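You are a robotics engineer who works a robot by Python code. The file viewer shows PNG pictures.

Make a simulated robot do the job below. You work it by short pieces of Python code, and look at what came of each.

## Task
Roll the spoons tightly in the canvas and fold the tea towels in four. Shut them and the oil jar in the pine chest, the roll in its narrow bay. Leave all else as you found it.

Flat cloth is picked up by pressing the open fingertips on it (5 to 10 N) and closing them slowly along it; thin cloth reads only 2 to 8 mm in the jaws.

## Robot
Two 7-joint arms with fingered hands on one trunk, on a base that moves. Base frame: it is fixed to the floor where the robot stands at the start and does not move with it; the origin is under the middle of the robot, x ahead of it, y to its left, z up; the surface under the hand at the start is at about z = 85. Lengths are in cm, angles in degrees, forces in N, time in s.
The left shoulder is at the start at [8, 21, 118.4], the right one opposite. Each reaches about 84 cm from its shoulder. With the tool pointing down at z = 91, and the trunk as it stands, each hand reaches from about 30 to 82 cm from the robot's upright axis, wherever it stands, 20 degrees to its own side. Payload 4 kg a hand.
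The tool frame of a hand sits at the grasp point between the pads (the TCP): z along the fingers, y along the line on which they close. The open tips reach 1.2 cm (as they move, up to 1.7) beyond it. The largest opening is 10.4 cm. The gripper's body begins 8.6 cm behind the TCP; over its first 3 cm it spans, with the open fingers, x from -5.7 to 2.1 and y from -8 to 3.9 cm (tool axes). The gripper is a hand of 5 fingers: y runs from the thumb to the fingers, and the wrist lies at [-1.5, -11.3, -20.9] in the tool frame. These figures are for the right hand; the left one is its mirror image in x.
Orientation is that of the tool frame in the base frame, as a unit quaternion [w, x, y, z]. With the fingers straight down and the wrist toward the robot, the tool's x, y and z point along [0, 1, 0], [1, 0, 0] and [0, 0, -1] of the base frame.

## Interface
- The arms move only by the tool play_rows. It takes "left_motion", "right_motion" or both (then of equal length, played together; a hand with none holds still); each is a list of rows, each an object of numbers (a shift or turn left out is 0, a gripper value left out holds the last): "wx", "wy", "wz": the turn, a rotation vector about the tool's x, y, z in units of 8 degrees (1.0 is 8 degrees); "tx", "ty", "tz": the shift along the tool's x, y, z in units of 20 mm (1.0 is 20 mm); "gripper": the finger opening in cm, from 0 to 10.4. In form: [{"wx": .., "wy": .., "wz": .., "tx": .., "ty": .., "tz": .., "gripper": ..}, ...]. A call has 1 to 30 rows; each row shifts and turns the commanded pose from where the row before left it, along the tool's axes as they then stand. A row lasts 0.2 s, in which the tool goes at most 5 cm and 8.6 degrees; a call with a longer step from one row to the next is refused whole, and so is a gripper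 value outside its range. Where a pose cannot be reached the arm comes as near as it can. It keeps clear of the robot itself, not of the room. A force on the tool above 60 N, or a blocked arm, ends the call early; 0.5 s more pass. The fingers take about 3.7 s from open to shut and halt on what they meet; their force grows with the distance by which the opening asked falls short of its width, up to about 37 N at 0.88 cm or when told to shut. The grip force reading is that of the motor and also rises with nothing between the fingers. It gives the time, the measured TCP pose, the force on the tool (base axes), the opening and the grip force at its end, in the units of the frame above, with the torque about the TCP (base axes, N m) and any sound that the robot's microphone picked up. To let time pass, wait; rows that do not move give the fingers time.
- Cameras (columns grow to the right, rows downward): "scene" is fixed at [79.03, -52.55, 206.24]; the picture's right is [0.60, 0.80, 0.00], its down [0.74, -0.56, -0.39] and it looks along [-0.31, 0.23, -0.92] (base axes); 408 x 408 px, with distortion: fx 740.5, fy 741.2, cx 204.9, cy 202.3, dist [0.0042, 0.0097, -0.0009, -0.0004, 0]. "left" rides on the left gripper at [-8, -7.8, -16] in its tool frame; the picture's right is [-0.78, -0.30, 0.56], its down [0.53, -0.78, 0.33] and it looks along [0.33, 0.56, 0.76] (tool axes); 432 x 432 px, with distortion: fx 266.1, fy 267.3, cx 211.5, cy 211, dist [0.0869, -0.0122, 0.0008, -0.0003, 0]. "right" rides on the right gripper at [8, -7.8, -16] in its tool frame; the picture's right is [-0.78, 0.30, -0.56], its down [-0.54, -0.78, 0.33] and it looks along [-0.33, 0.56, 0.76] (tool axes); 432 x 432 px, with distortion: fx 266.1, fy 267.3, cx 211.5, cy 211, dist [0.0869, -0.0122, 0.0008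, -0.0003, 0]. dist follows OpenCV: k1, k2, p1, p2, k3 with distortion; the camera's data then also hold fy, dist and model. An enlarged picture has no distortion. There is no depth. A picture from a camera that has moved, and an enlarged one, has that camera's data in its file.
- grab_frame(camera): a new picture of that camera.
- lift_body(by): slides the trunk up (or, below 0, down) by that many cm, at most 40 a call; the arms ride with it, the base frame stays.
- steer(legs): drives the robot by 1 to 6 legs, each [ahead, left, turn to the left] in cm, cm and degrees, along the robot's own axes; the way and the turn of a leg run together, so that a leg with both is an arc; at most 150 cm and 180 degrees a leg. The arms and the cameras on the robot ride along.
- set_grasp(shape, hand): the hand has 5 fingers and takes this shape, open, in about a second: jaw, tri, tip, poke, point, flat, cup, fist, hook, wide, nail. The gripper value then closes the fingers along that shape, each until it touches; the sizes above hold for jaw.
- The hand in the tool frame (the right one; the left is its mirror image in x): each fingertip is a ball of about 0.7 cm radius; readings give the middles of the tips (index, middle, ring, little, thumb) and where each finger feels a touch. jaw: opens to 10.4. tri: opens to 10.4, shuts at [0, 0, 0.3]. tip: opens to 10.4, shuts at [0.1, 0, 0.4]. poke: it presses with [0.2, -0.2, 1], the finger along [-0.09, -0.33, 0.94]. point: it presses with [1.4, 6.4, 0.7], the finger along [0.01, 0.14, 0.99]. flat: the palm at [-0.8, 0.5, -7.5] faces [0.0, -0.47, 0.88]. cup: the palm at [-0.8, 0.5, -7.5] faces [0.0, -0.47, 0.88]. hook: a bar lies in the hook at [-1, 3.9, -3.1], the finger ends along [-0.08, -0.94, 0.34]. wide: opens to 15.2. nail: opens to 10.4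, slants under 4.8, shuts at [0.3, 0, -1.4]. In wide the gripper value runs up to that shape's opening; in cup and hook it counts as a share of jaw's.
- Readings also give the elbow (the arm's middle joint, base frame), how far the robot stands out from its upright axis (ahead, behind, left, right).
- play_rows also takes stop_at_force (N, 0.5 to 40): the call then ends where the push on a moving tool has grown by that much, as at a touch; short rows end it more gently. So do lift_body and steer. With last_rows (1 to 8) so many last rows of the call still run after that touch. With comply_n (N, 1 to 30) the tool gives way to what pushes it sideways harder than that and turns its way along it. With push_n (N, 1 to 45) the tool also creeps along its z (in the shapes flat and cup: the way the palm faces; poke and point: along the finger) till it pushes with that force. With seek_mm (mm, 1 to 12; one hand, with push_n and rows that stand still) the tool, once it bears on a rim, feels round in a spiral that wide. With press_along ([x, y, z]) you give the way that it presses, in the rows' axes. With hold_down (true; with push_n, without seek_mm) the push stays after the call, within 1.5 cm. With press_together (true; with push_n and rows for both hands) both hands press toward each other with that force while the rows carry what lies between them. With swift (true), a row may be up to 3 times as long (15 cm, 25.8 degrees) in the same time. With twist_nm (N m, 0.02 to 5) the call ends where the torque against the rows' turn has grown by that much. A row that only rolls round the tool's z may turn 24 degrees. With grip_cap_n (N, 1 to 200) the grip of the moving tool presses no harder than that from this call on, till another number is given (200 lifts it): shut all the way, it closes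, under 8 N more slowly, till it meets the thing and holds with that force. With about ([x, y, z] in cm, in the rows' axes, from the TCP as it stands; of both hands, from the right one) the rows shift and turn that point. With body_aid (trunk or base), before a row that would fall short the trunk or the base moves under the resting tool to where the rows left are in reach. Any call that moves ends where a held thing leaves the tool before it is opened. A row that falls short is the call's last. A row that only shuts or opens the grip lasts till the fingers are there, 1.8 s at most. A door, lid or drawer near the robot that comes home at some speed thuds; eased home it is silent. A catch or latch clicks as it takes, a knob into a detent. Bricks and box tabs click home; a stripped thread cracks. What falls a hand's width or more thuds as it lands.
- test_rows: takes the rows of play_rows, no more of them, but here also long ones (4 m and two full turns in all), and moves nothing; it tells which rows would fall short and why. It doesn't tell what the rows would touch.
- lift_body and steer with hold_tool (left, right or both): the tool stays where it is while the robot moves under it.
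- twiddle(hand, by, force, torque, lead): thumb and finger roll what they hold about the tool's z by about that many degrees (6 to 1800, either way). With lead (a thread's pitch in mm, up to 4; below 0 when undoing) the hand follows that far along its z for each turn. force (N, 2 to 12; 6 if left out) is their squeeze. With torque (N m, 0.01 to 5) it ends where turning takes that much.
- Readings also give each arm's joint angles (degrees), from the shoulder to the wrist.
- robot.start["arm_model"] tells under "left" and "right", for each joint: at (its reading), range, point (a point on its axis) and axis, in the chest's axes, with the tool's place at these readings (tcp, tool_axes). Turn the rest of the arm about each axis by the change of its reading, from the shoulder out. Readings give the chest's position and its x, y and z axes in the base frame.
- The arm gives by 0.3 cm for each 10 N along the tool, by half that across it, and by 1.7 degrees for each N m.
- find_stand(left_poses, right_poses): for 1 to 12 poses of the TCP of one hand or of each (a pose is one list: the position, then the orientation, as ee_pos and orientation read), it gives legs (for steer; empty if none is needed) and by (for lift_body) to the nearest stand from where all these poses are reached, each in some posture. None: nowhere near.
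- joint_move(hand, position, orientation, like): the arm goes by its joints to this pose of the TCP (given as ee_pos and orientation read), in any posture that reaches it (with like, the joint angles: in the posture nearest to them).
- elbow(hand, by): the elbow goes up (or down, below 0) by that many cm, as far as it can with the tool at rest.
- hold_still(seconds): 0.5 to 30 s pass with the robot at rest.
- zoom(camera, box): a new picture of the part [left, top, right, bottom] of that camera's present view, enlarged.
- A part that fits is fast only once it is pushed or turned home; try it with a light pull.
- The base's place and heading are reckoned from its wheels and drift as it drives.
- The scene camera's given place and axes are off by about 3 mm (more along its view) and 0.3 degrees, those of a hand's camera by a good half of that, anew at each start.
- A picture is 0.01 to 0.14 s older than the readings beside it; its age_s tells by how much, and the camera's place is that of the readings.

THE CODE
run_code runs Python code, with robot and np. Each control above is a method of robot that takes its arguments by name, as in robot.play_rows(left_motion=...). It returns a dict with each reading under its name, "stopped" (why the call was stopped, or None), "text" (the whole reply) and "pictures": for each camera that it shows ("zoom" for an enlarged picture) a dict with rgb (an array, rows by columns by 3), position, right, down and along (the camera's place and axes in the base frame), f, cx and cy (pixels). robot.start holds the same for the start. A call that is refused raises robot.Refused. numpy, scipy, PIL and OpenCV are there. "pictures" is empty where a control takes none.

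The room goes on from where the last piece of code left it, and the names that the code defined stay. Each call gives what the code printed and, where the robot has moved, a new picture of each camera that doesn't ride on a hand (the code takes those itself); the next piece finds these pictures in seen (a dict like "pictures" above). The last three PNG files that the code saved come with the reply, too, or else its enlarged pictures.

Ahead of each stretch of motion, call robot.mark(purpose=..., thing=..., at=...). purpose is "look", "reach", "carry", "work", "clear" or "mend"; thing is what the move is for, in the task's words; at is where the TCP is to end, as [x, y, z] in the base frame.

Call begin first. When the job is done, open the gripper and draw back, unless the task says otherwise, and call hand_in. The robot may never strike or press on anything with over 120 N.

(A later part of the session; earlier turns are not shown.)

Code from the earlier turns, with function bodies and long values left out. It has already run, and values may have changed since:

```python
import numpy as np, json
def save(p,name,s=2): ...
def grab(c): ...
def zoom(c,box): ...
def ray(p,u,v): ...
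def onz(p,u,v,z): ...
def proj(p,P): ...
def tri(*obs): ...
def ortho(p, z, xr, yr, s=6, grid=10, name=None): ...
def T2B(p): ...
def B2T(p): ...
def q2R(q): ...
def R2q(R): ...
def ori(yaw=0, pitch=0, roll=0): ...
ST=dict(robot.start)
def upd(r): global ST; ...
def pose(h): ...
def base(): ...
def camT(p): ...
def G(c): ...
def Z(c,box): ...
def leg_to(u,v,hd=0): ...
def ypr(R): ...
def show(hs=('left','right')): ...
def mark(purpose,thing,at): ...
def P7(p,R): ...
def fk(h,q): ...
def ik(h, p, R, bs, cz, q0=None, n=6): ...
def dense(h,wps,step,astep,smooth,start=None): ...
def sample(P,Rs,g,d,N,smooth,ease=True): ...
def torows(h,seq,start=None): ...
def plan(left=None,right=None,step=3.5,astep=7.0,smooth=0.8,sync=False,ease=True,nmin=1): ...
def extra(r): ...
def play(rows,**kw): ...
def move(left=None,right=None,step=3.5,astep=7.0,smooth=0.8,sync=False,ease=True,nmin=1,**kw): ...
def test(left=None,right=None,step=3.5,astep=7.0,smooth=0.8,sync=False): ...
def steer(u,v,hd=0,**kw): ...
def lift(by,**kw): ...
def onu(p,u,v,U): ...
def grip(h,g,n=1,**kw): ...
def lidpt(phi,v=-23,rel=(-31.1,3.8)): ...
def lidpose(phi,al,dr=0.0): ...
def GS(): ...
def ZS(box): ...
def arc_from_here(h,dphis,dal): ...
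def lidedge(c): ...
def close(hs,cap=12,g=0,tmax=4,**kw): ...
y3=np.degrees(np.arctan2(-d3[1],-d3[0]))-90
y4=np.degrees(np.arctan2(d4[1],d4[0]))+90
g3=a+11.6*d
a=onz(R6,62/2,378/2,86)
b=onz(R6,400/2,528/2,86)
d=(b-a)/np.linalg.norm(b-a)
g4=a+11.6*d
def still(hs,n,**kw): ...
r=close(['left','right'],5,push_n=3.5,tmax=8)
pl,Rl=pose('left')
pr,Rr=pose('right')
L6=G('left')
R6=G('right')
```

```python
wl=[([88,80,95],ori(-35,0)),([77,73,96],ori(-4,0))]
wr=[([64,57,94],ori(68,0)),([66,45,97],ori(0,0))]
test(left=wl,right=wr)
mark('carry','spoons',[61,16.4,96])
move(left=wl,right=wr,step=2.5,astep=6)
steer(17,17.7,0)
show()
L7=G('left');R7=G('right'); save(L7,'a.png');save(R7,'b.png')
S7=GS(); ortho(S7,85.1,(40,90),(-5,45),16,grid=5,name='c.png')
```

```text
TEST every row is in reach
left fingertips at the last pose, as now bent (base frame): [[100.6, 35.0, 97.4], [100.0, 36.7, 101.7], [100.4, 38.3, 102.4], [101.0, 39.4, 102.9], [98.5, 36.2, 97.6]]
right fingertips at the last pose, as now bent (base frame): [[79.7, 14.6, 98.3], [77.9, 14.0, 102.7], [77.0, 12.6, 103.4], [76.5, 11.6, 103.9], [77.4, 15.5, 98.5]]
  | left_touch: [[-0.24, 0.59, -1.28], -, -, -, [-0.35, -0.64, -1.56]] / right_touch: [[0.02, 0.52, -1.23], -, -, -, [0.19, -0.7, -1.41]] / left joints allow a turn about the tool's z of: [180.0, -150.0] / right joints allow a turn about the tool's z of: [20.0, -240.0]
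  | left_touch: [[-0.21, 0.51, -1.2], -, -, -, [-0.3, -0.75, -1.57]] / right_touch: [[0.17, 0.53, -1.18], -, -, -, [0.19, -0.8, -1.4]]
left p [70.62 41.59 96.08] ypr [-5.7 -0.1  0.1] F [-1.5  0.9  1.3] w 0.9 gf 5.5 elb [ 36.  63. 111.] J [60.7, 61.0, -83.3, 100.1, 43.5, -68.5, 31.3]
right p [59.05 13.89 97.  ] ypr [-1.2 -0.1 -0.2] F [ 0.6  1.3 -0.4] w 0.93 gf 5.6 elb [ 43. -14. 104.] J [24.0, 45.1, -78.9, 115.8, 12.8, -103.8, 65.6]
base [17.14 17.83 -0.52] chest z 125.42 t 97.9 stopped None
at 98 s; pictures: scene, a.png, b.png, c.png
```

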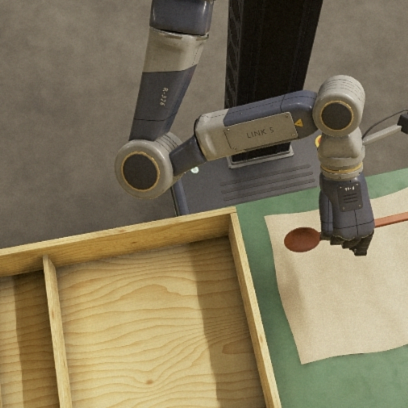

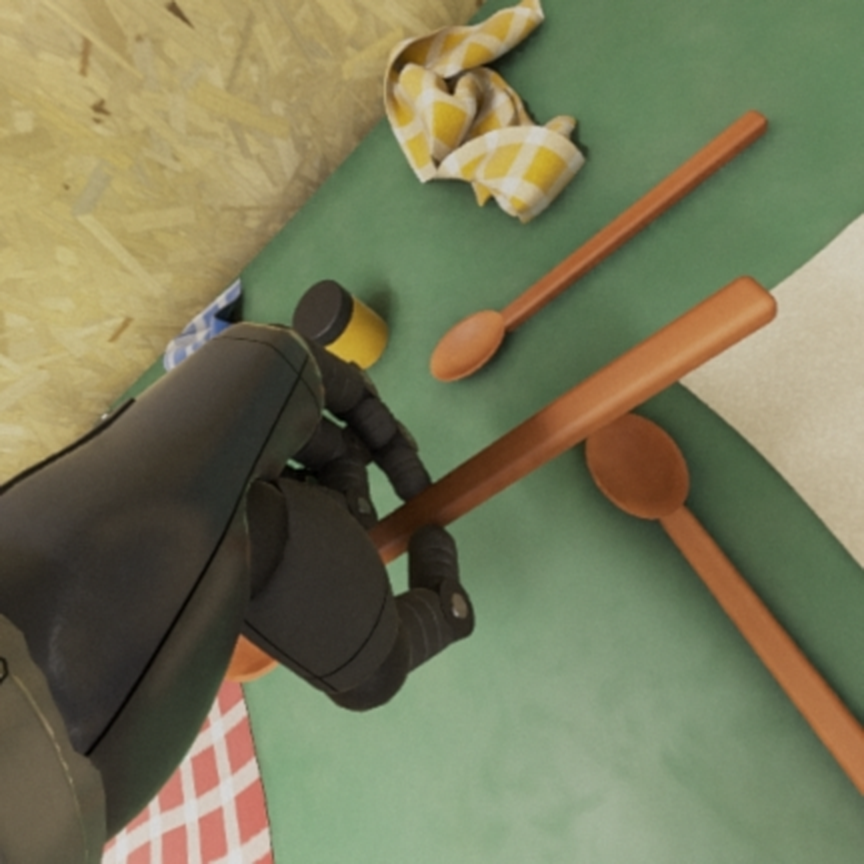

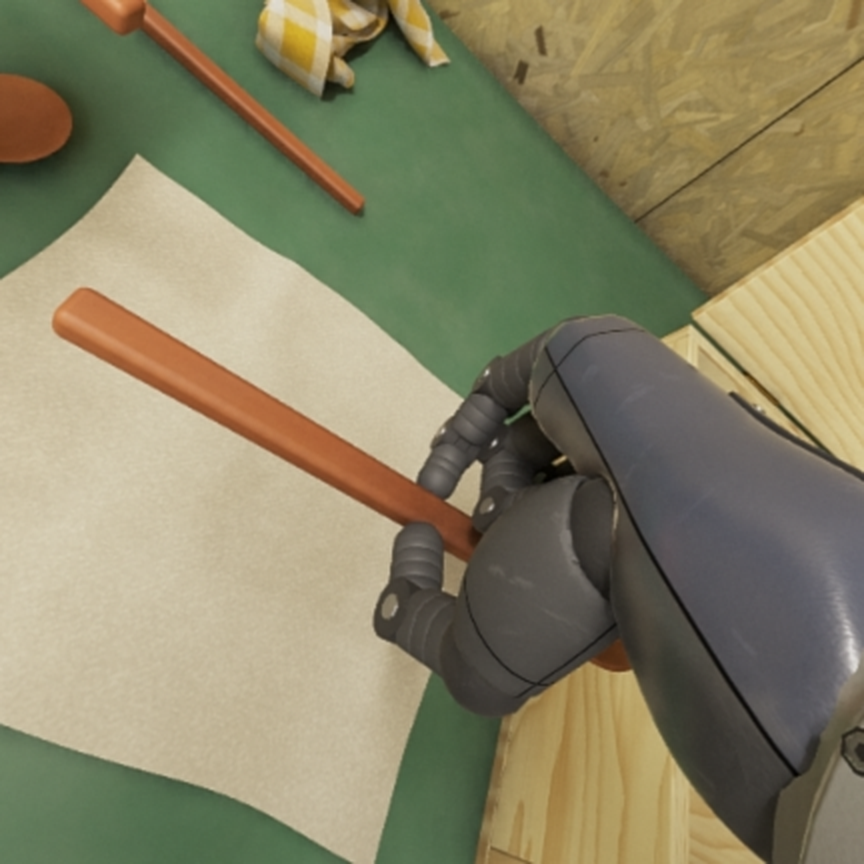

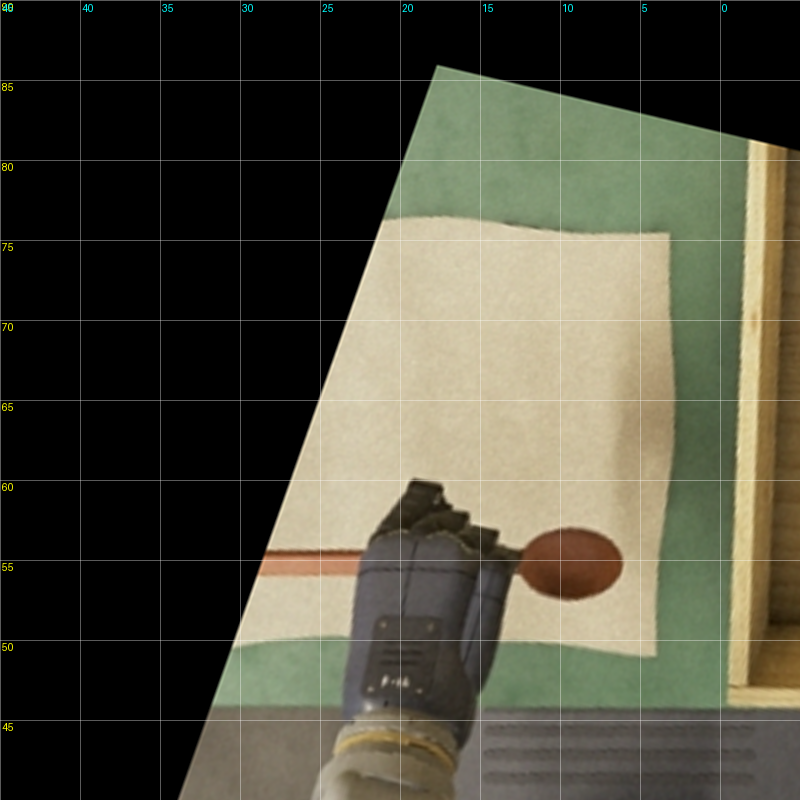

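```python
print('far left',onz(R7,137/2,154/2,85.1),onz(L7,678/2,379/2,85.1),'exp 75.9 31.1')
print('near right',onz(R7,373/2,866/2,85.1),'exp 49.1 4.0')
print('table edge',[onz(R7,x/2,y/2,85) for x,y in[(700,300),(430,20)]])
ortho(R7,85.1,(40,90),(-5,45),16,grid=5,name='a.png')
for cz in (125,131,137,143):
  for bu in (17,):
    print(cz,bu)
    for p,o in [((50.5,8,86),(0,0,5)),((61,10,87.5),(0,45,10)),((65,10,87.5),(0,-45,10)),((74,10,87.5),(0,-45,10)),((61,17,84.5),(0,0,0))]:
        print('  ',p,o,ik('right',p,ori(*o),(bu,17.8,0),cz,q0=[50,50,-80,110,40,-80,50],n=3))
```

```text
far left [76.16 31.71 85.1 ] [74.8  31.05 85.1 ] exp 75.9 31.1
near right [48.95  4.06 85.1 ] exp 49.1 4.0
table edge [array([111.86, -21.64,  85.  ]), array([112.65,  23.08,  85.  ])]
125 17
   (50.5, 8, 86) (0, 0, 5) (np.float64(0.0), array([  66.,   47., -131.,  124.,   -2.,  -76.,   82.]), array([ 33., -25., 106.]))
   (61, 10, 87.5) (0, 45, 10) (np.float64(0.0), array([  57.,   46., -144.,  101.,  -62.,  -73.,  122.]), array([ 36., -23., 105.]))
   (65, 10, 87.5) (0, -45, 10) (np.float64(0.0), array([ 20.,  58., -69.,  61.,  63., -92.,  41.]), array([ 48., -13., 109.]))
   (74, 10, 87.5) (0, -45, 10) (np.float64(0.0), array([  2.,  69., -60.,  22.,  65., -86.,  23.]), array([ 52.,  -6., 114.]))
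   (61, 17, 84.5) (0, 0, 0) (np.float64(0.0), array([ 26.,  40., -93.,  97.,   5., -82.,  73.]), array([ 41., -13., 102.]))
131 17
   (50.5, 8, 86) (0, 0, 5) (np.float64(0.0), array([  67.,   45., -139.,  114.,   -9.,  -67.,   88.]), array([ 32., -24., 111.]))
   (61, 10, 87.5) (0, 45, 10) (np.float64(0.0), array([ 11., -24., -22.,  88.,   7.,  17.,  -8.]), array([ 11.,  -1., 104.]))
   (65, 10, 87.5) (0, -45, 10) (np.float64(0.0), array([ 18.,  54., -71.,  53.,  61., -84.,  37.]), array([ 47., -12., 113.]))
   (74, 10, 87.5) (0, -45, 10) (np.float64(0.17), array([ -9.,  67.,  25.,   5., -15., -78.,  11.]), array([ 51.,   2., 118.]))
   (61, 17, 84.5) (0, 0, 0) (np.float64(0.0), array([ 27.,  34., -97.,  88.,  -1., -72.,  75.]), array([ 39., -13., 106.]))
137 17
   (50.5, 8, 86) (0, 0, 5) (np.float64(0.0), array([  67.,   42., -143.,  102.,  -15.,  -60.,   93.]), array([ 32., -23., 116.]))
   (61, 10, 87.5) (0, 45, 10) (np.float64(0.0), array([  6., -18., -20.,  72.,  12.,  28.,  -9.]), array([ 14.,  -3., 109.]))
   (65, 10, 87.5) (0, -45, 10) (np.float64(0.0), array([ 13.,  50., -70.,  42.,  60., -76.,  32.]), array([ 46., -10., 117.]))
   (74, 10, 87.5) (0, -45, 10) (np.float64(1.72), array([-10.,  62.,  28.,   5., -17., -69.,  11.]), array([ 50.,   2., 121.]))
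   (61, 17, 84.5) (0, 0, 0) (np.float64(0.0), array([ 26.,  30., -97.,  77.,  -6., -63.,  78.]), array([ 38., -11., 111.]))
143 17
   (50.5, 8, 86) (0, 0, 5) (np.float64(0.0), array([ 10., -23., -21.,  89., -16., -31.,  20.]), array([ 11.,  -2., 116.]))
   (61, 10, 87.5) (0, 45, 10) (np.float64(0.0), array([  30.,   32., -144.,   54.,  -59.,  -78.,  155.]), array([ 39., -13., 118.]))
   (65, 10, 87.5) (0, -45, 10) (np.float64(0.0), array([  4.,  49., -66.,  25.,  62., -67.,  23.]), array([ 47.,  -6., 123.]))
   (74, 10, 87.5) (0, -45, 10) (np.float64(3.64), array([-10.,  56.,  31.,   5., -20., -60.,  10.]), array([ 48.,   2., 125.]))
   (61, 17, 84.5) (0, 0, 0) (np.float64(0.0), array([ 19.,  28., -95.,  64., -10., -54.,  84.]), array([ 38., -10., 117.]))
at 98 s; pictures: a.png
```

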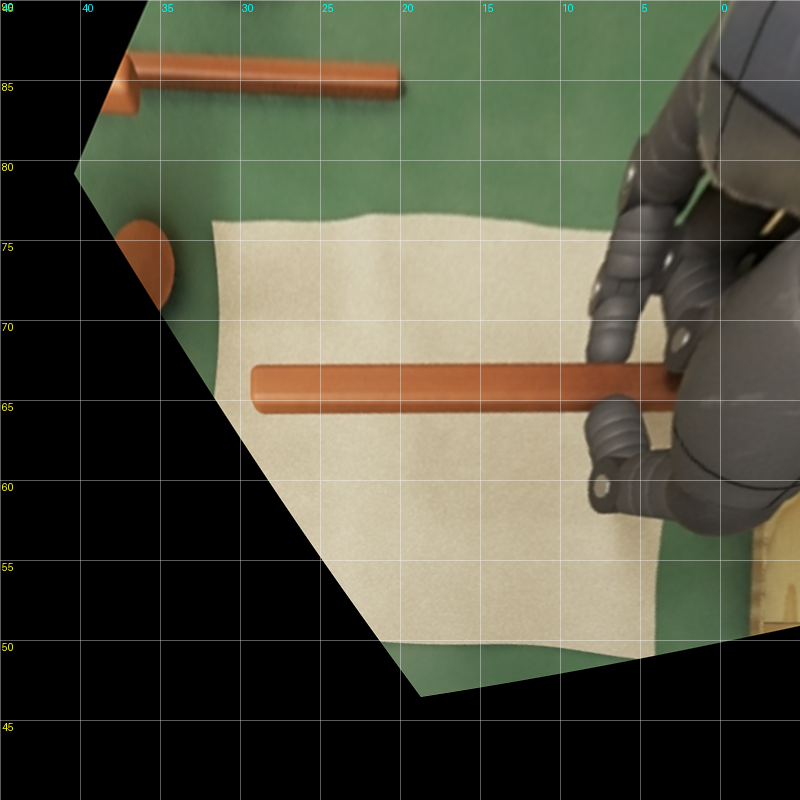

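```python
mark('carry','spoons',[62.3,15.8,84.7])
lift(6)
wr=[([62.3,15.8,90],ori(-5.4,0)),([62.3,15.8,84.7],ori(-5.4,0))]
test(right=wr)
move(right=wr,step=2)
show(['right'])
grip('right',2.4,2)
p,R=pose('right')
mark('clear','spoons',[58,2,106])
move(right=[(p+[0,0,4],R),([60,8,101],R),([56,-2,108],ori(20,0))],step=3)
show()
S7=GS(); ortho(S7,86,(40,90),(-5,45),16,grid=5,name='c.png')
```

```text
| left_touch: [[-0.17, 0.5, -1.19], -, -, -, [-0.2, -0.75, -1.45]] / right_touch: [[0.06, 0.49, -1.08], -, -, -, [0.22, -0.74, -1.38]]
TEST every row is in reach
right fingertips at the last pose, as now bent (base frame): [[64.5, -10.7, 86.1], [62.6, -11.1, 90.4], [61.7, -12.4, 91.1], [61.1, -13.3, 91.6], [62.4, -9.6, 86.2]]
  | left_touch: [[-0.16, 0.53, -1.17], -, -, -, [-0.26, -0.8, -1.49]] / right_touch: [[0.07, 0.47, -1.15], -, -, -, [0.2, -0.66, -1.39]] / right joints allow a turn about the tool's z of: [130.0, -60.0]
right p [62.22 15.86 84.65] ypr [-5.2  0.2 -0.1] F [-1.4  0.2  0.4] w 0.93 gf 5.1 elb [ 38. -12. 106.] J [26.3, 32.4, -93.1, 87.0, -3.7, -74.4, 76.0]
base [17.14 17.83 -0.52] chest z 131.39 t 101.9 stopped None
  | left_touch: [[-0.17, 0.52, -1.31], -, -, -, [-0.27, -0.81, -1.44]] / right joints allow a turn about the tool's z of: [130.0, -60.0]
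  | left_touch: [[-0.18, 0.5, -1.1], -, -, -, [-0.14, -0.75, -1.53]] / right joints allow a turn about the tool's z of: [40.0, -210.0]
left p [ 70.61  41.55 102.12] ypr [-5.7 -0.1  0.1] F [-2.6  0.6  1. ] w 0.92 gf 4.9 elb [ 36.  63. 117.] J [60.7, 61.1, -83.4, 100.0, 43.5, -68.4, 31.4]
right p [ 55.92  -2.03 107.93] ypr [19.8  0.1  0.2] F [-2.6 -1.   0. ] w 2.34 gf 0.0 elb [ 29. -27. 113.] J [75.7, 52.7, -79.8, 131.1, 50.4, -85.9, 21.6]
base [17.14 17.83 -0.52] chest z 131.46 t 107.0 stopped None
at 107 s; pictures: scene, c.png
```

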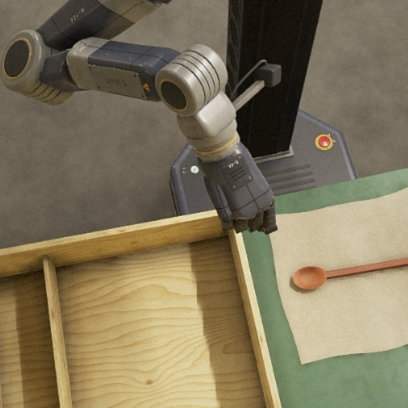

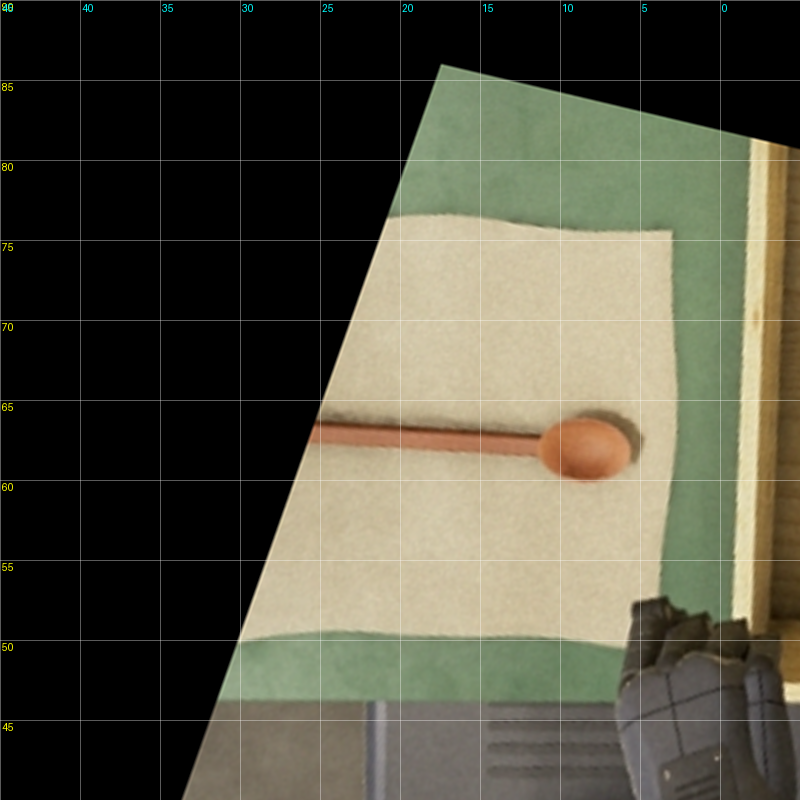

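```python
def intool(h,c,u,v,zt):
    p,R=pose(h); o,d=ray(c,u,v); o=R.T@(o-p); d=R.T@d; return o+d*(zt-o[2])/d[2]
L7=G('left')
e=intool('left',L7,762/2,293/2,-1.65); m=intool('left',L7,440/2,492/2,-1.65); print(e,m,np.degrees(np.arctan2(m[1]-e[1],m[0]-e[0])))
off=np.degrees(np.arctan2(m[1]-e[1],m[0]-e[0]))
yw=-4.0+off
wl=[([62,24,97],ori(yw,0)),([59.95,19,89],ori(yw,0))]
test(left=wl+[([59.95,19,85],ori(yw,0))])
mark('carry','spoons',[59.95,19,85])
move(left=wl,step=3)
show(['left'])
L7=G('left'); save(L7,'a.png')
S7=GS(); ortho(S7,pose('left')[0][2]+1.65,(40,90),(-5,45),16,grid=5,name='c.png')
```

```text
[-11.85   0.06  -1.65] [-1.48  0.07 -1.65] 0.053992053735325486
TEST every row is in reach
left fingertips at the last pose, as now bent (base frame): [[63.4, -7.4, 86.3], [62.8, -5.7, 90.6], [63.3, -4.2, 91.3], [63.8, -3.1, 91.8], [61.4, -6.2, 86.4]]
  | left_touch: [[-0.24, 0.5, -1.13], -, -, -, [-0.24, -0.65, -1.49]] / left joints allow a turn about the tool's z of: [60.0, -110.0]
left p [60.02 19.06 88.96] ypr [-4.2 -0.3  0. ] F [ 0.1 -0.7  3.1] w 0.92 gf 5.2 elb [ 40.  50. 108.] J [31.4, 38.5, -99.7, 98.2, 3.2, -77.0, 71.3]
base [17.14 17.83 -0.52] chest z 131.42 t 110.2 stopped None
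at 110 s; pictures: scene, a.png, c.png
```

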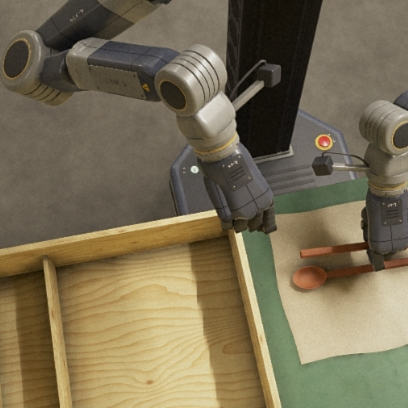

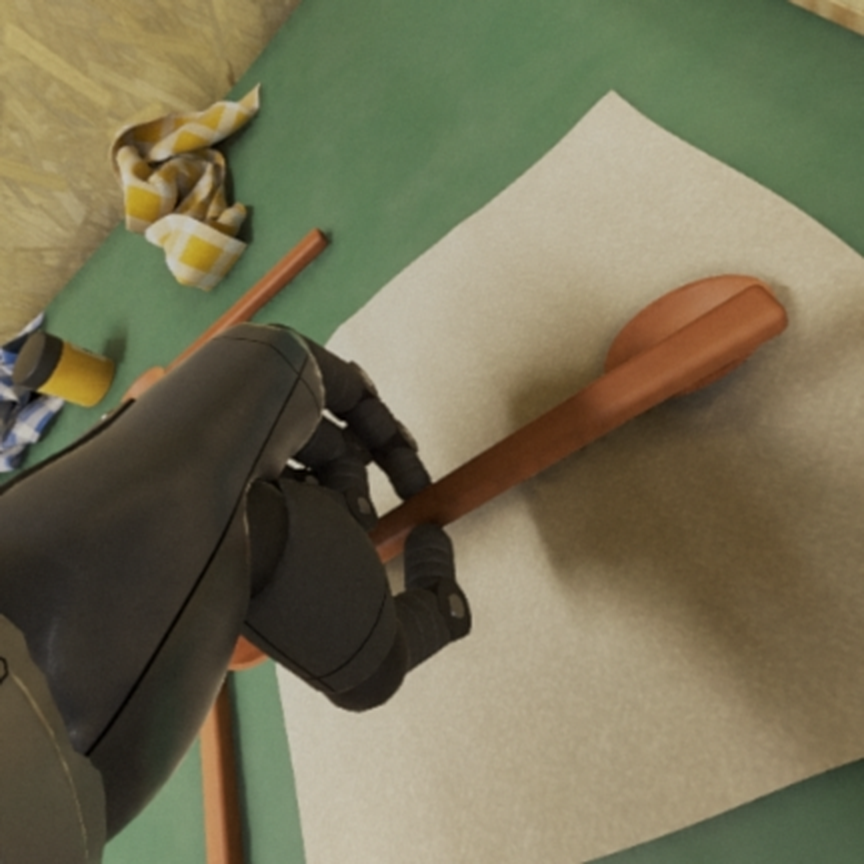

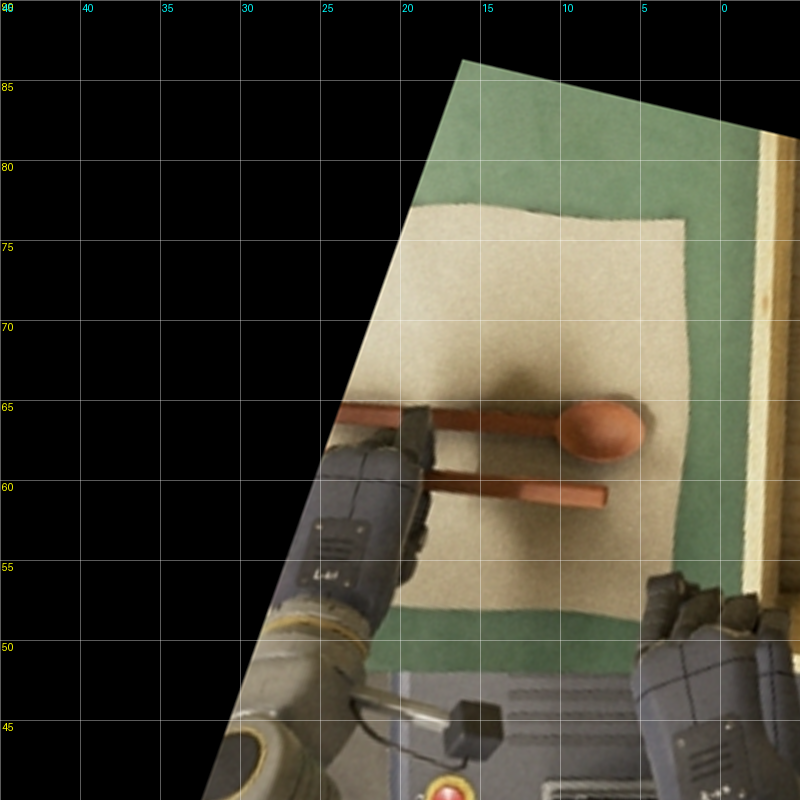

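```python
move(left=[([59.95,19,85.0],ori(-3.6,0))],step=1.2)
show(['left'])
grip('left',1.9,2)
a=onz(R7,359/2,202/2,86); b=onz(R7,150/2,14/2,86); d=(b-a)/np.linalg.norm(b-a); g2=a+11.9*d; y2=np.degrees(np.arctan2(d[1],d[0]))-90; print(a,g2,y2)
p,R=pose('left')
wl=[(p+[0,0,4],R),([74,27,94],ori(y2,0),2.4),([g2[0],g2[1],88.5],ori(y2,0))]
test(left=wl+[([g2[0],g2[1],84.2],ori(y2,0))])
```

```text
| left_touch: [[-0.25, 1.04, -1.13], -, -, -, [-0.2, -0.74, -1.48]] / left joints allow a turn about the tool's z of: [70.0, -130.0]
left p [60.02 18.97 85.21] ypr [-3.6  0.6 -0.1] F [-1.   1.   7.7] w 0.96 gf 4.3 elb [ 39.  50. 107.] J [32.2, 35.9, -103.2, 92.4, -1.3, -71.2, 74.7]
base [17.14 17.83 -0.52] chest z 131.45 t 111.7 stopped None
  | left joints allow a turn about the tool's z of: [70.0, -130.0]
[84.16 20.35 86.  ] [84.82 32.23 86.  ] -3.1789368257653194
TEST every row is in reach
left fingertips at the last pose, as now bent (base frame): [[91.8, -5.3, 85.1], [90.8, -3.5, 89.4], [91.2, -1.9, 90.1], [91.7, -0.8, 90.6], [88.8, -3.7, 85.3]]
at 114 s; pictures: scene
```

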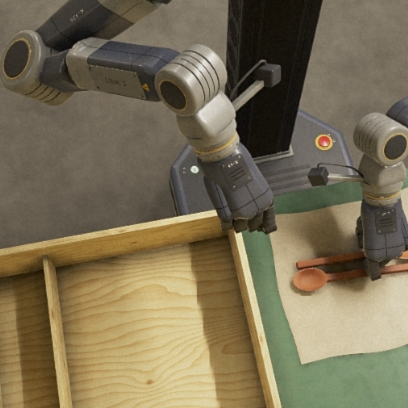

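```python
mark('reach','spoons',[g2[0],g2[1],88.5])
move(left=wl,step=3)
show(['left'])
L8=G('left'); save(L8,'a.png')
R8=G('right'); ortho(R8,86,(40,90),(-5,45),16,grid=5,name='b.png')
S7=GS(); ortho(S7,86,(40,90),(-5,45),16,grid=5,name='c.png')
```

```text
| left joints allow a turn about the tool's z of: [50.0, -60.0]
left p [84.68 32.32 88.14] ypr [-3.2 -0.5  0. ] F [-2.  -0.9  0.6] w 2.39 gf 0.0 elb [ 48.  50. 115.] J [21.3, 58.6, -79.9, 48.1, 38.8, -44.2, 35.7]
base [17.14 17.83 -0.52] chest z 131.38 t 116.7 stopped None
at 117 s; pictures: scene, a.png, b.png, c.png
```

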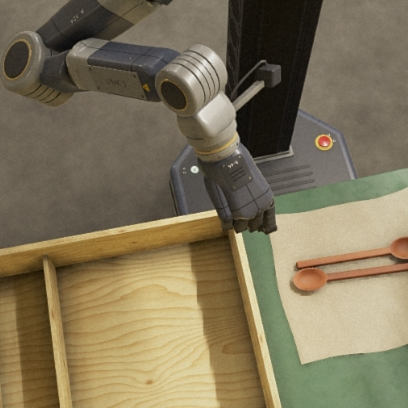

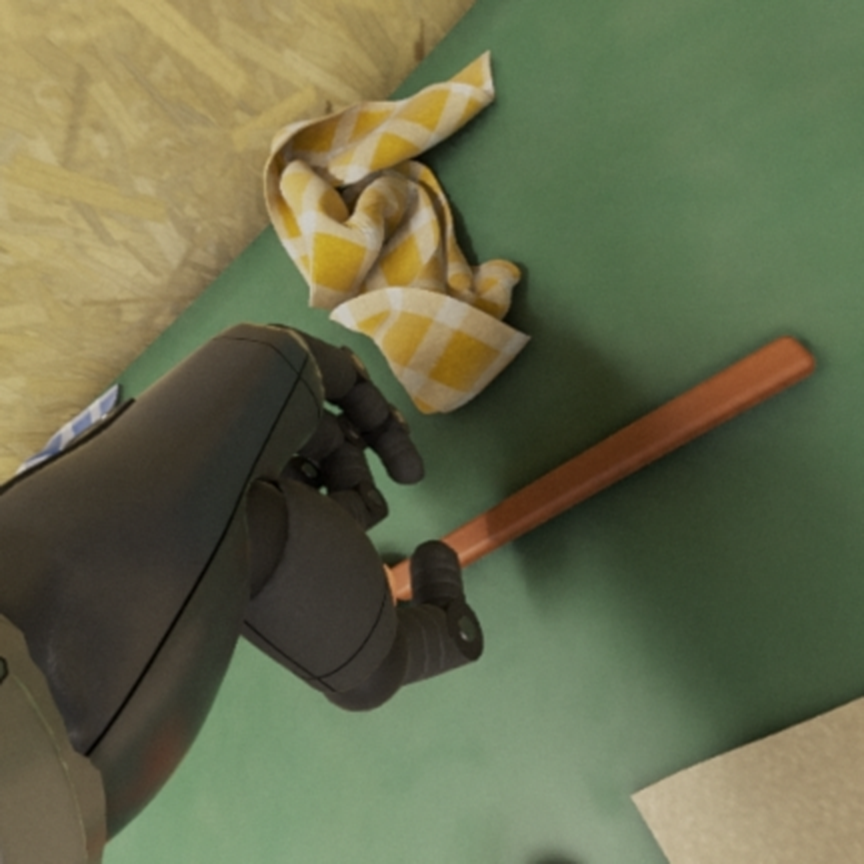

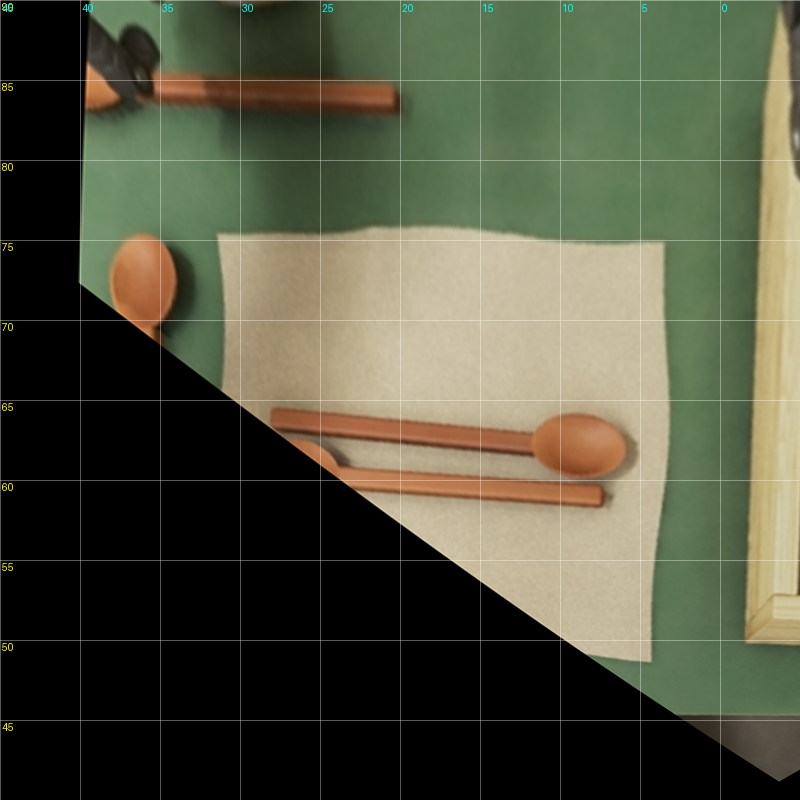

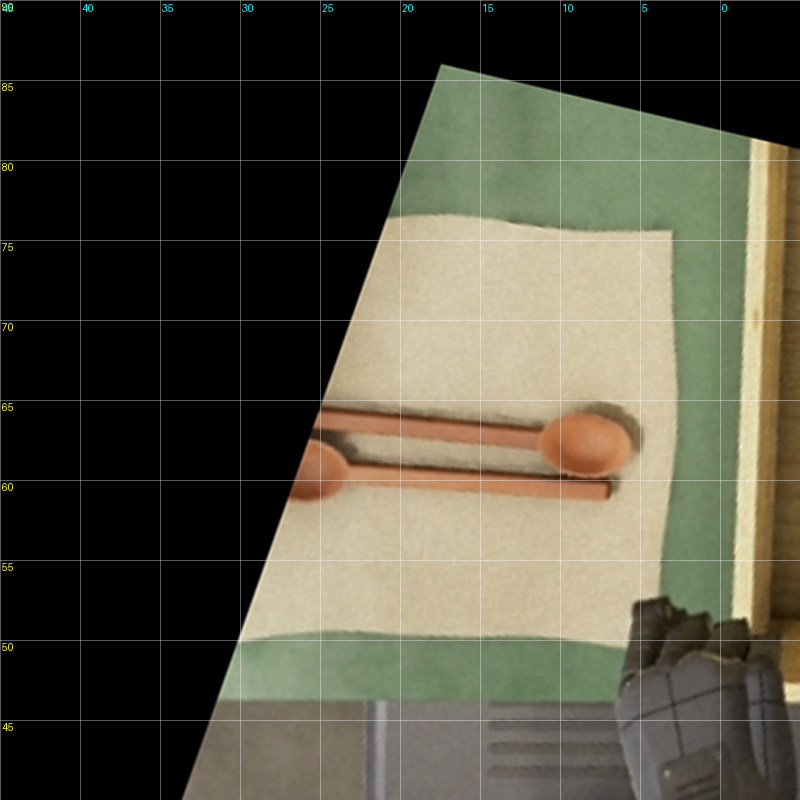

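```python
def nailpick(h,g,yw,z0=84.45):
    move(**{h:[([g[0],g[1],z0],ori(yw,0))]},step=1.2)
    r=still(h,4,push_n=4); show([h])
    close(h,5,push_n=3.5,tmax=7); show([h])
a=onz(L8,797/2,350/2,86); b=onz(L8,462/2,535/2,86); d=(b-a)/np.linalg.norm(b-a); g2=a+11.6*d; y2=np.degrees(np.arctan2(d[1],d[0]))-90; print(a,g2,y2)
mark('reach','spoons',[g2[0],g2[1],84.3])
nailpick('left',g2,y2)
print(ST['left_fingertips'])
```

```text
[83.83 19.95 86.  ] [84.62 31.52 86.  ] -3.898353430480938
  | left joints allow a turn about the tool's z of: [10.0, -60.0]
  | left_touch: [[-0.6, 1.48, -0.69], -, -, -, [-0.2, -2.0, -0.7]] / left joints allow a turn about the tool's z of: [10.0, -50.0]
left p [84.63 31.54 84.25] ypr [-3.6  0.1 -0.1] F [-2.   0.2  4.6] w 2.38 gf 0.0 elb [ 48.  48. 114.] J [17.1, 55.6, -79.2, 40.5, 37.4, -37.8, 35.5]
base [17.14 17.83 -0.52] chest z 131.39 t 119.3 stopped None
  | left_touch: [[-0.31, 0.85, -0.98], -, -, -, [-0.25, -0.83, -1.36]] / left joints allow a turn about the tool's z of: [10.0, -50.0]
left p [84.62 31.52 84.29] ypr [-3.6  0.1 -0.1] F [-1.4  0.6  3.9] w 0.86 gf 5.0 elb [ 48.  48. 114.] J [17.2, 55.6, -79.2, 40.8, 37.2, -37.9, 35.5]
base [17.14 17.83 -0.52] chest z 131.38 t 121.9 stopped None
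[[-0.35, 1.05, -1.43], [0.8, -0.3, -5.67], [2.53, -0.66, -6.36], [3.74, -0.62, -7.02], [-0.32, -1.39, -1.45]]
at 122 s; pictures: scene
```

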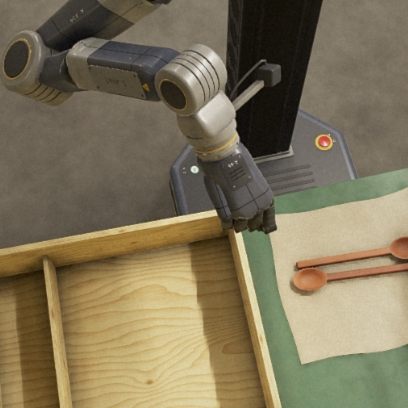

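```python
p,R=pose('left')
mark('carry','spoons',[60.2,18.9,85.8])
move(left=[(p+[0,0,2.5],R)],step=0.8)
move(left=[(p+[-5,-2,7],R),([62,20,91],ori(-4,0)),([60.2,18.9,88],ori(-4,0))],step=2.5)
show(['left'])
S7=ZS([280,200,408,328]); save(S7,'a.png'); ortho(S7,pose('left')[0][2]+1.65,(50,70),(0,30),28,grid=5,name='c.png')
L8=G('left'); save(L8,'b.png')
```

```text
| left_touch: [[-0.33, 0.55, -1.28], -, -, -, [-0.02, -0.8, -1.27]] / left joints allow a turn about the tool's z of: [50.0, -60.0]
  | left_touch: [[-0.28, 0.46, -1.25], -, -, -, [-0.18, -0.83, -1.38]] / left joints allow a turn about the tool's z of: [60.0, -120.0]
left p [60.24 18.85 88.1 ] ypr [-4.1  0.2 -0.3] F [-0.7  0.9  1.8] w 0.79 gf 5.0 elb [ 39.  50. 107.] J [31.8, 36.3, -99.0, 96.6, 1.1, -75.3, 70.4]
base [17.14 17.83 -0.52] chest z 131.37 t 126.4 stopped None
at 126 s; pictures: scene, a.png, c.png, b.png
```

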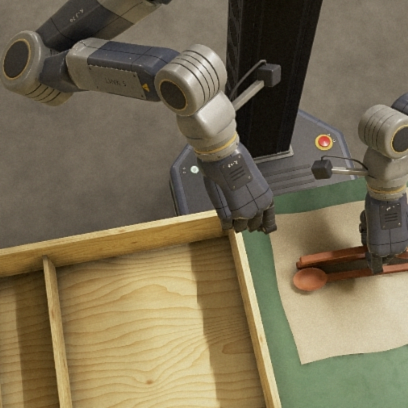

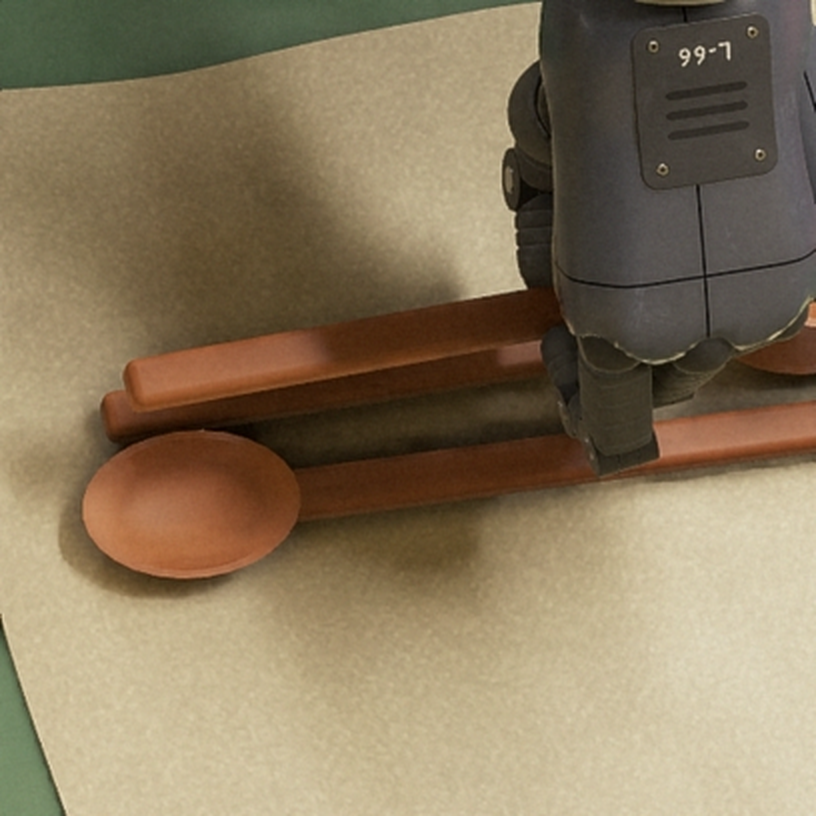

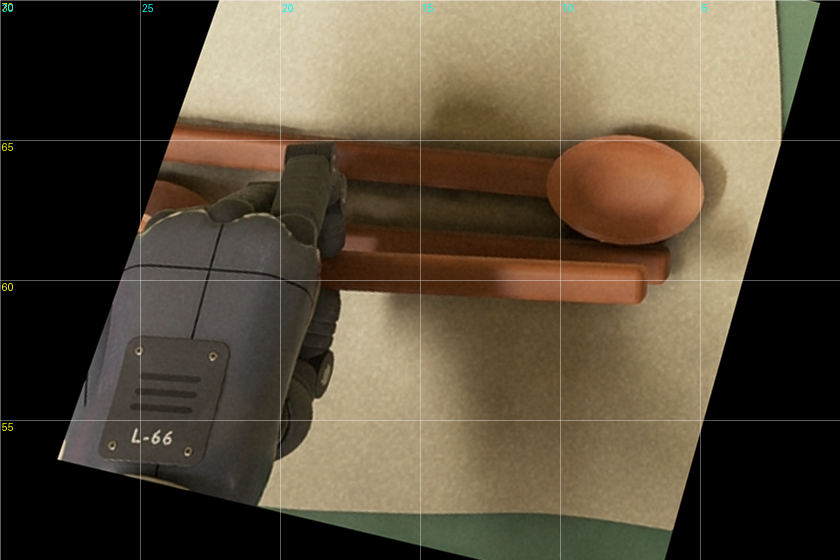

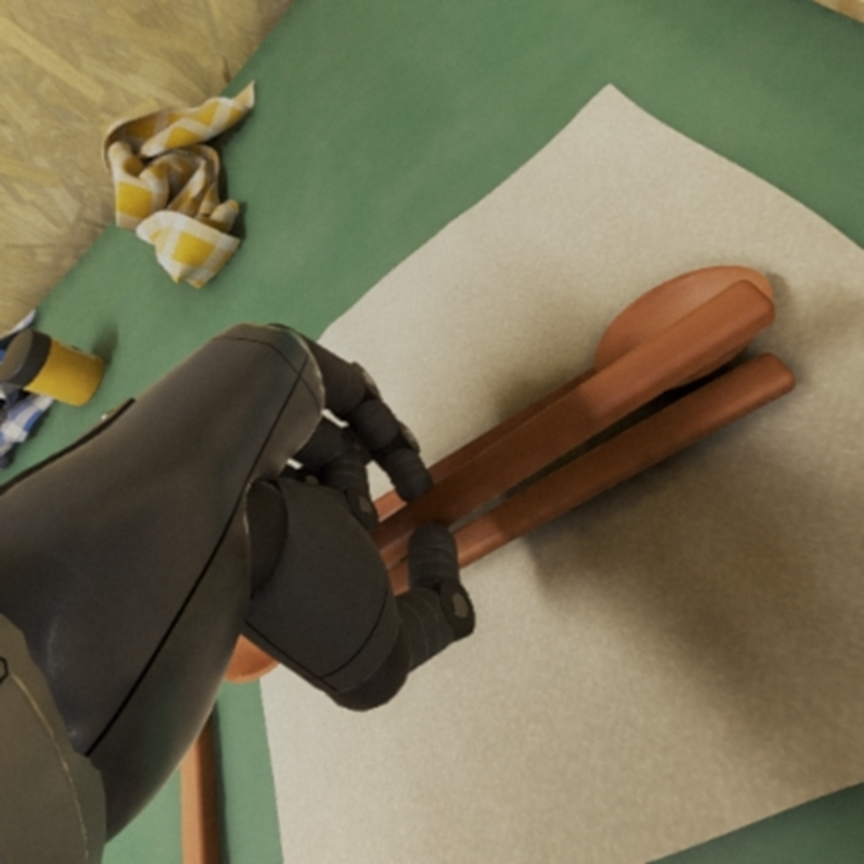

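```python
move(left=[([60.0,18.85,85.75],ori(-4,0))],step=0.8)
show(['left'])
grip('left',2.2,2)
p,R=pose('left')
mark('clear','spoons',[56,58,106])
move(left=[(p+[0,0,4],R),([58,35,100],ori(-8,0)),([56,58,106],ori(-20,0))],step=3.2)
show(['left'])
S7=ZS([280,200,408,328]); save(S7,'a.png')
R8=G('right'); ortho(R8,86.5,(40,90),(-5,45),16,grid=5,name='b.png')
```

```text
| left_touch: [[-0.3, 0.56, -1.26], -, -, -, [-0.17, -0.81, -1.42]] / left joints allow a turn about the tool's z of: [60.0, -130.0]
left p [60.02 18.97 85.74] ypr [-4.1 -0.2  0.1] F [-1.4 -0.2  0.6] w 0.79 gf 4.9 elb [ 39.  50. 107.] J [32.4, 34.6, -100.7, 93.2, -0.8, -72.4, 71.2]
base [17.14 17.83 -0.52] chest z 131.37 t 127.6 stopped None
  | left joints allow a turn about the tool's z of: [60.0, -130.0]
  | left joints allow a turn about the tool's z of: [170.0, -160.0]
left p [ 55.88  57.97 105.94] ypr [-19.8   0.    0.1] F [-1.  -0.4  2. ] w 2.16 gf 0.1 elb [ 16.  67. 126.] J [105.1, 78.7, -91.8, 108.0, 90.5, -56.3, -20.1]
base [17.14 17.83 -0.52] chest z 131.42 t 133.3 stopped None
at 133 s; pictures: scene, a.png, b.png
```

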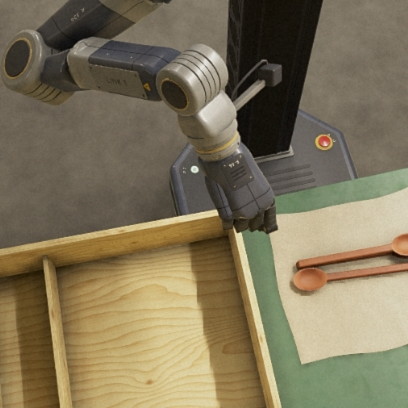

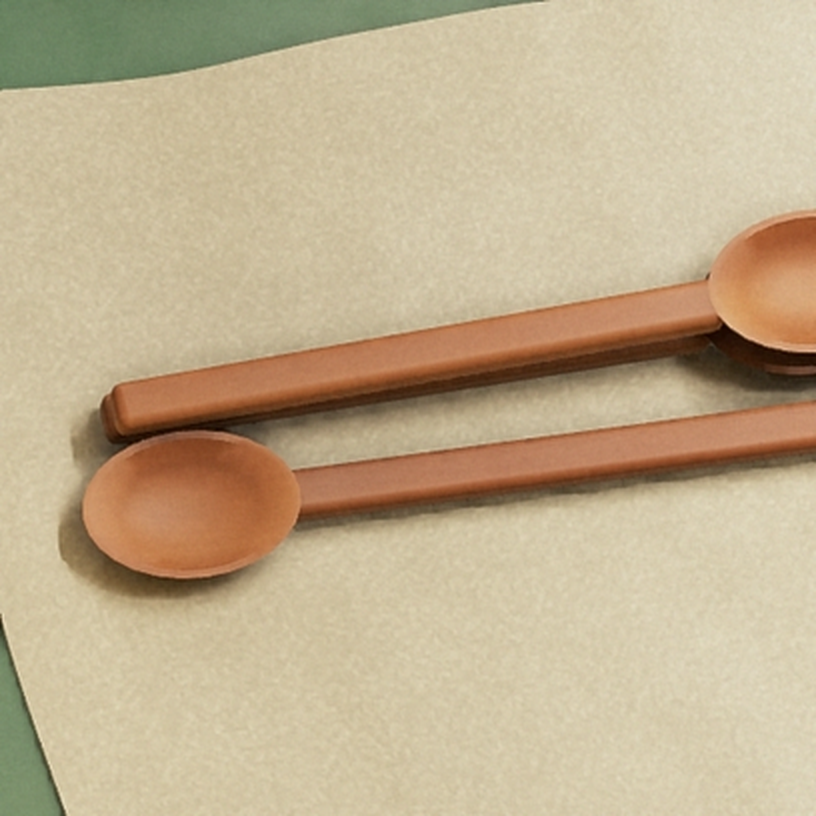

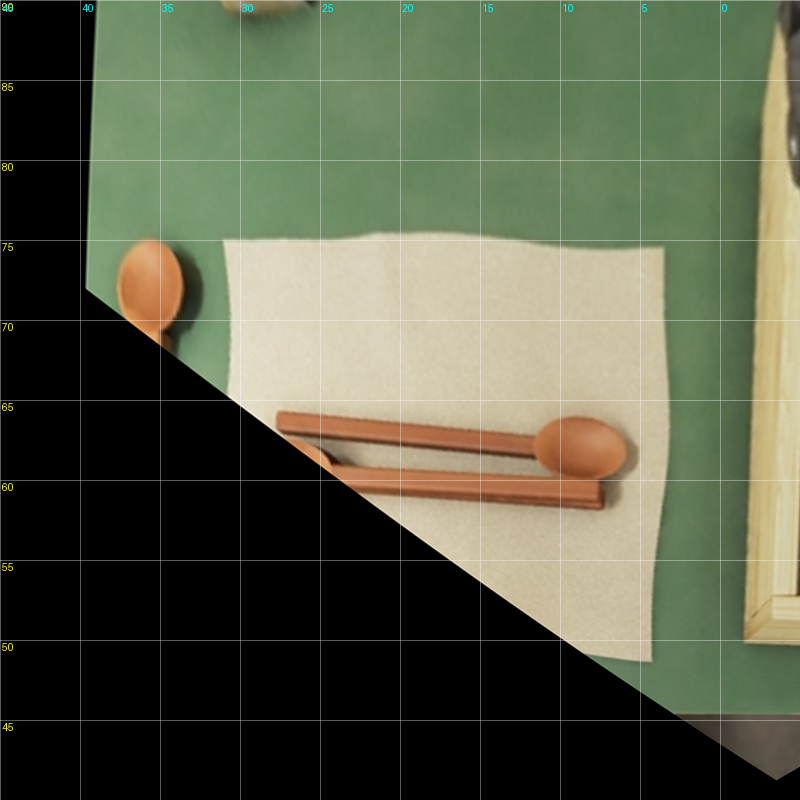

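```python
wr=[([60,15,104],ori(50,0)),([64.5,34,96],ori(85,0)),([64.5,35.7,88.5],ori(88.5,0))]
test(right=wr+[([64.5,35.7,84.2],ori(88.5,0))])
mark('reach','spoons',[64.5,35.7,88.5])
move(right=wr,step=3.2)
show(['right'])
R8=G('right'); save(R8,'a.png')
```

```text
TEST every row is in reach
right fingertips at the last pose, as now bent (base frame): [[74.0, 8.5, 85.5], [74.0, 6.0, 88.9], [75.3, 5.0, 89.6], [76.2, 4.4, 90.3], [72.2, 5.0, 85.6]]
  | right joints allow a turn about the tool's z of: [130.0, -30.0]
right p [64.48 35.62 88.47] ypr [88.7 -0.4 -0.1] F [-1.8  1.1  1. ] w 2.34 gf 0.0 elb [ 49.  -1. 114.] J [-10.2, 56.0, -71.0, 46.5, 78.7, -50.4, -46.0]
base [17.14 17.83 -0.52] chest z 131.38 t 137.6 stopped None
at 138 s; pictures: scene, a.png
```

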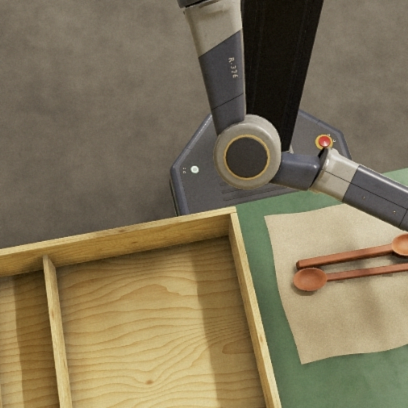

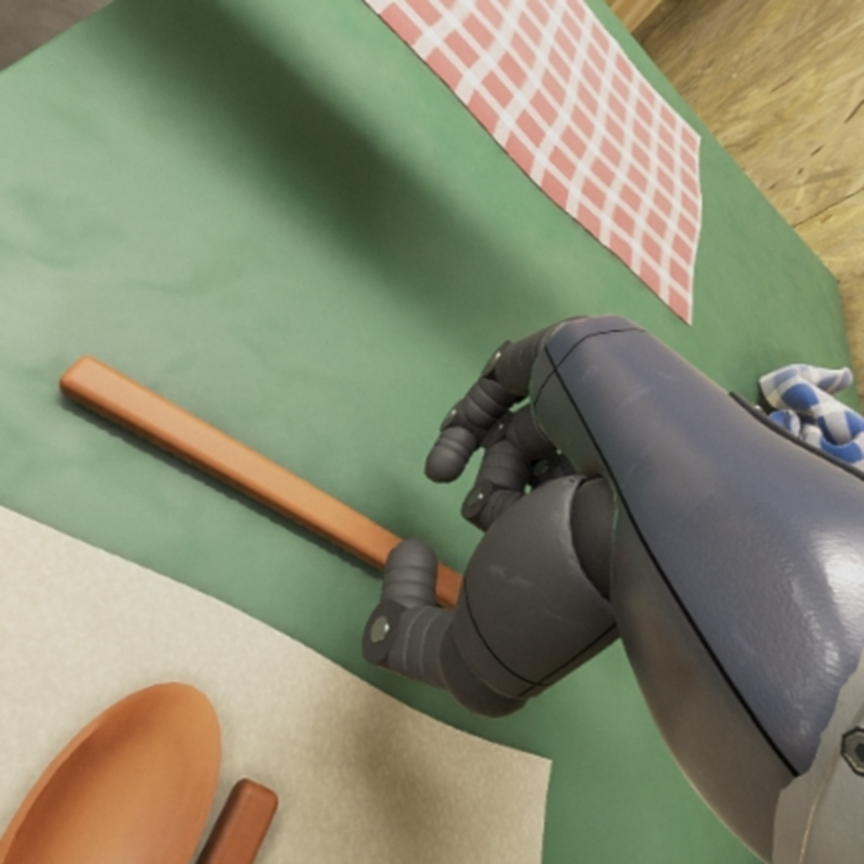

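```python
a=onz(R8,77/2,371/2,86); b=onz(R8,385/2,543/2,86); d=(b-a)/np.linalg.norm(b-a); g1=a+11.6*d; y1=np.degrees(np.arctan2(d[1],d[0]))+90; print(a,g1,y1)
mark('reach','spoons',[g1[0],g1[1],84.3])
nailpick('right',g1,y1)
print(ST['right_fingertips'])
if ST['right_width']>0.6 and ST['right_gripper_force']>4:
    p,R=pose('right')
    mark('carry','spoons',[62.7,15.8,85.8])
    move(right=[(p+[0,0,2.5],R)],step=0.8)
    wr=[(p+[0,-1,8],ori(80,0)),([63,18,93],ori(2,0)),([62.7,15.8,88],ori(-5.5,0))]
    test(right=wr)
    move(right=wr,step=2.5,astep=6)
    show(['right'])
    S7=ZS([280,200,408,328]); save(S7,'a.png'); ortho(S7,pose('right')[0][2]+1.65,(50,70),(0,30),28,grid=5,name='c.png')
    R8=G('right'); save(R8,'b.png')
```

```text
[53.05 35.67 86.  ] [64.65 35.47 86.  ] 88.97433298808468
  | right joints allow a turn about the tool's z of: [130.0, -20.0]
  | right_touch: [[0.64, 1.38, -0.73], -, -, -, [0.22, -2.06, -0.7]] / right joints allow a turn about the tool's z of: [130.0, -20.0]
right p [64.67 35.56 84.25] ypr [88.6  0.2  0. ] F [0.5 0.8 4.4] w 2.4 gf 0.0 elb [ 48.   1. 113.] J [-13.9, 53.6, -69.6, 37.6, 83.4, -46.1, -54.8]
base [17.14 17.83 -0.52] chest z 131.39 t 140.1 stopped None
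  | right_touch: [[0.42, 0.77, -0.94], -, -, -, [0.17, -0.84, -1.39]] / right joints allow a turn about the tool's z of: [130.0, -20.0]
right p [64.7  35.55 84.28] ypr [88.6  0.2  0. ] F [ 1.3 -0.6  3.3] w 0.91 gf 5.0 elb [ 48.   1. 113.] J [-14.0, 53.6, -69.4, 37.5, 83.4, -46.2, -54.9]
base [17.14 17.83 -0.52] chest z 131.39 t 142.8 stopped None
[[0.42, 0.98, -1.38], [-0.85, -0.33, -5.68], [-2.49, -0.65, -6.33], [-3.64, -0.64, -6.92], [0.28, -1.42, -1.53]]
  | right_touch: [[0.27, 0.5, -1.38], -, -, -, [0.27, -0.82, -1.4]] / right joints allow a turn about the tool's z of: [130.0, -30.0]
TEST every row is in reach
right fingertips at the last pose, as now bent (base frame): [[64.9, -10.9, 89.3], [63.1, -11.4, 93.6], [62.0, -12.7, 94.2], [61.5, -13.6, 94.8], [62.7, -9.8, 89.4]]
  | right_touch: [[0.26, 0.48, -1.27], -, -, -, [0.31, -0.69, -1.42]] / right joints allow a turn about the tool's z of: [120.0, -220.0]
right p [62.73 15.79 87.94] ypr [-5.4 -0.3  0.4] F [ 1. -0.  1.] w 0.86 gf 4.9 elb [ 37. -11. 105.] J [25.1, 28.5, -83.3, 91.3, -5.0, -78.3, 67.1]
base [17.14 17.83 -0.52] chest z 131.41 t 148.2 stopped None
at 148 s; pictures: scene, a.png, c.png, b.png
```

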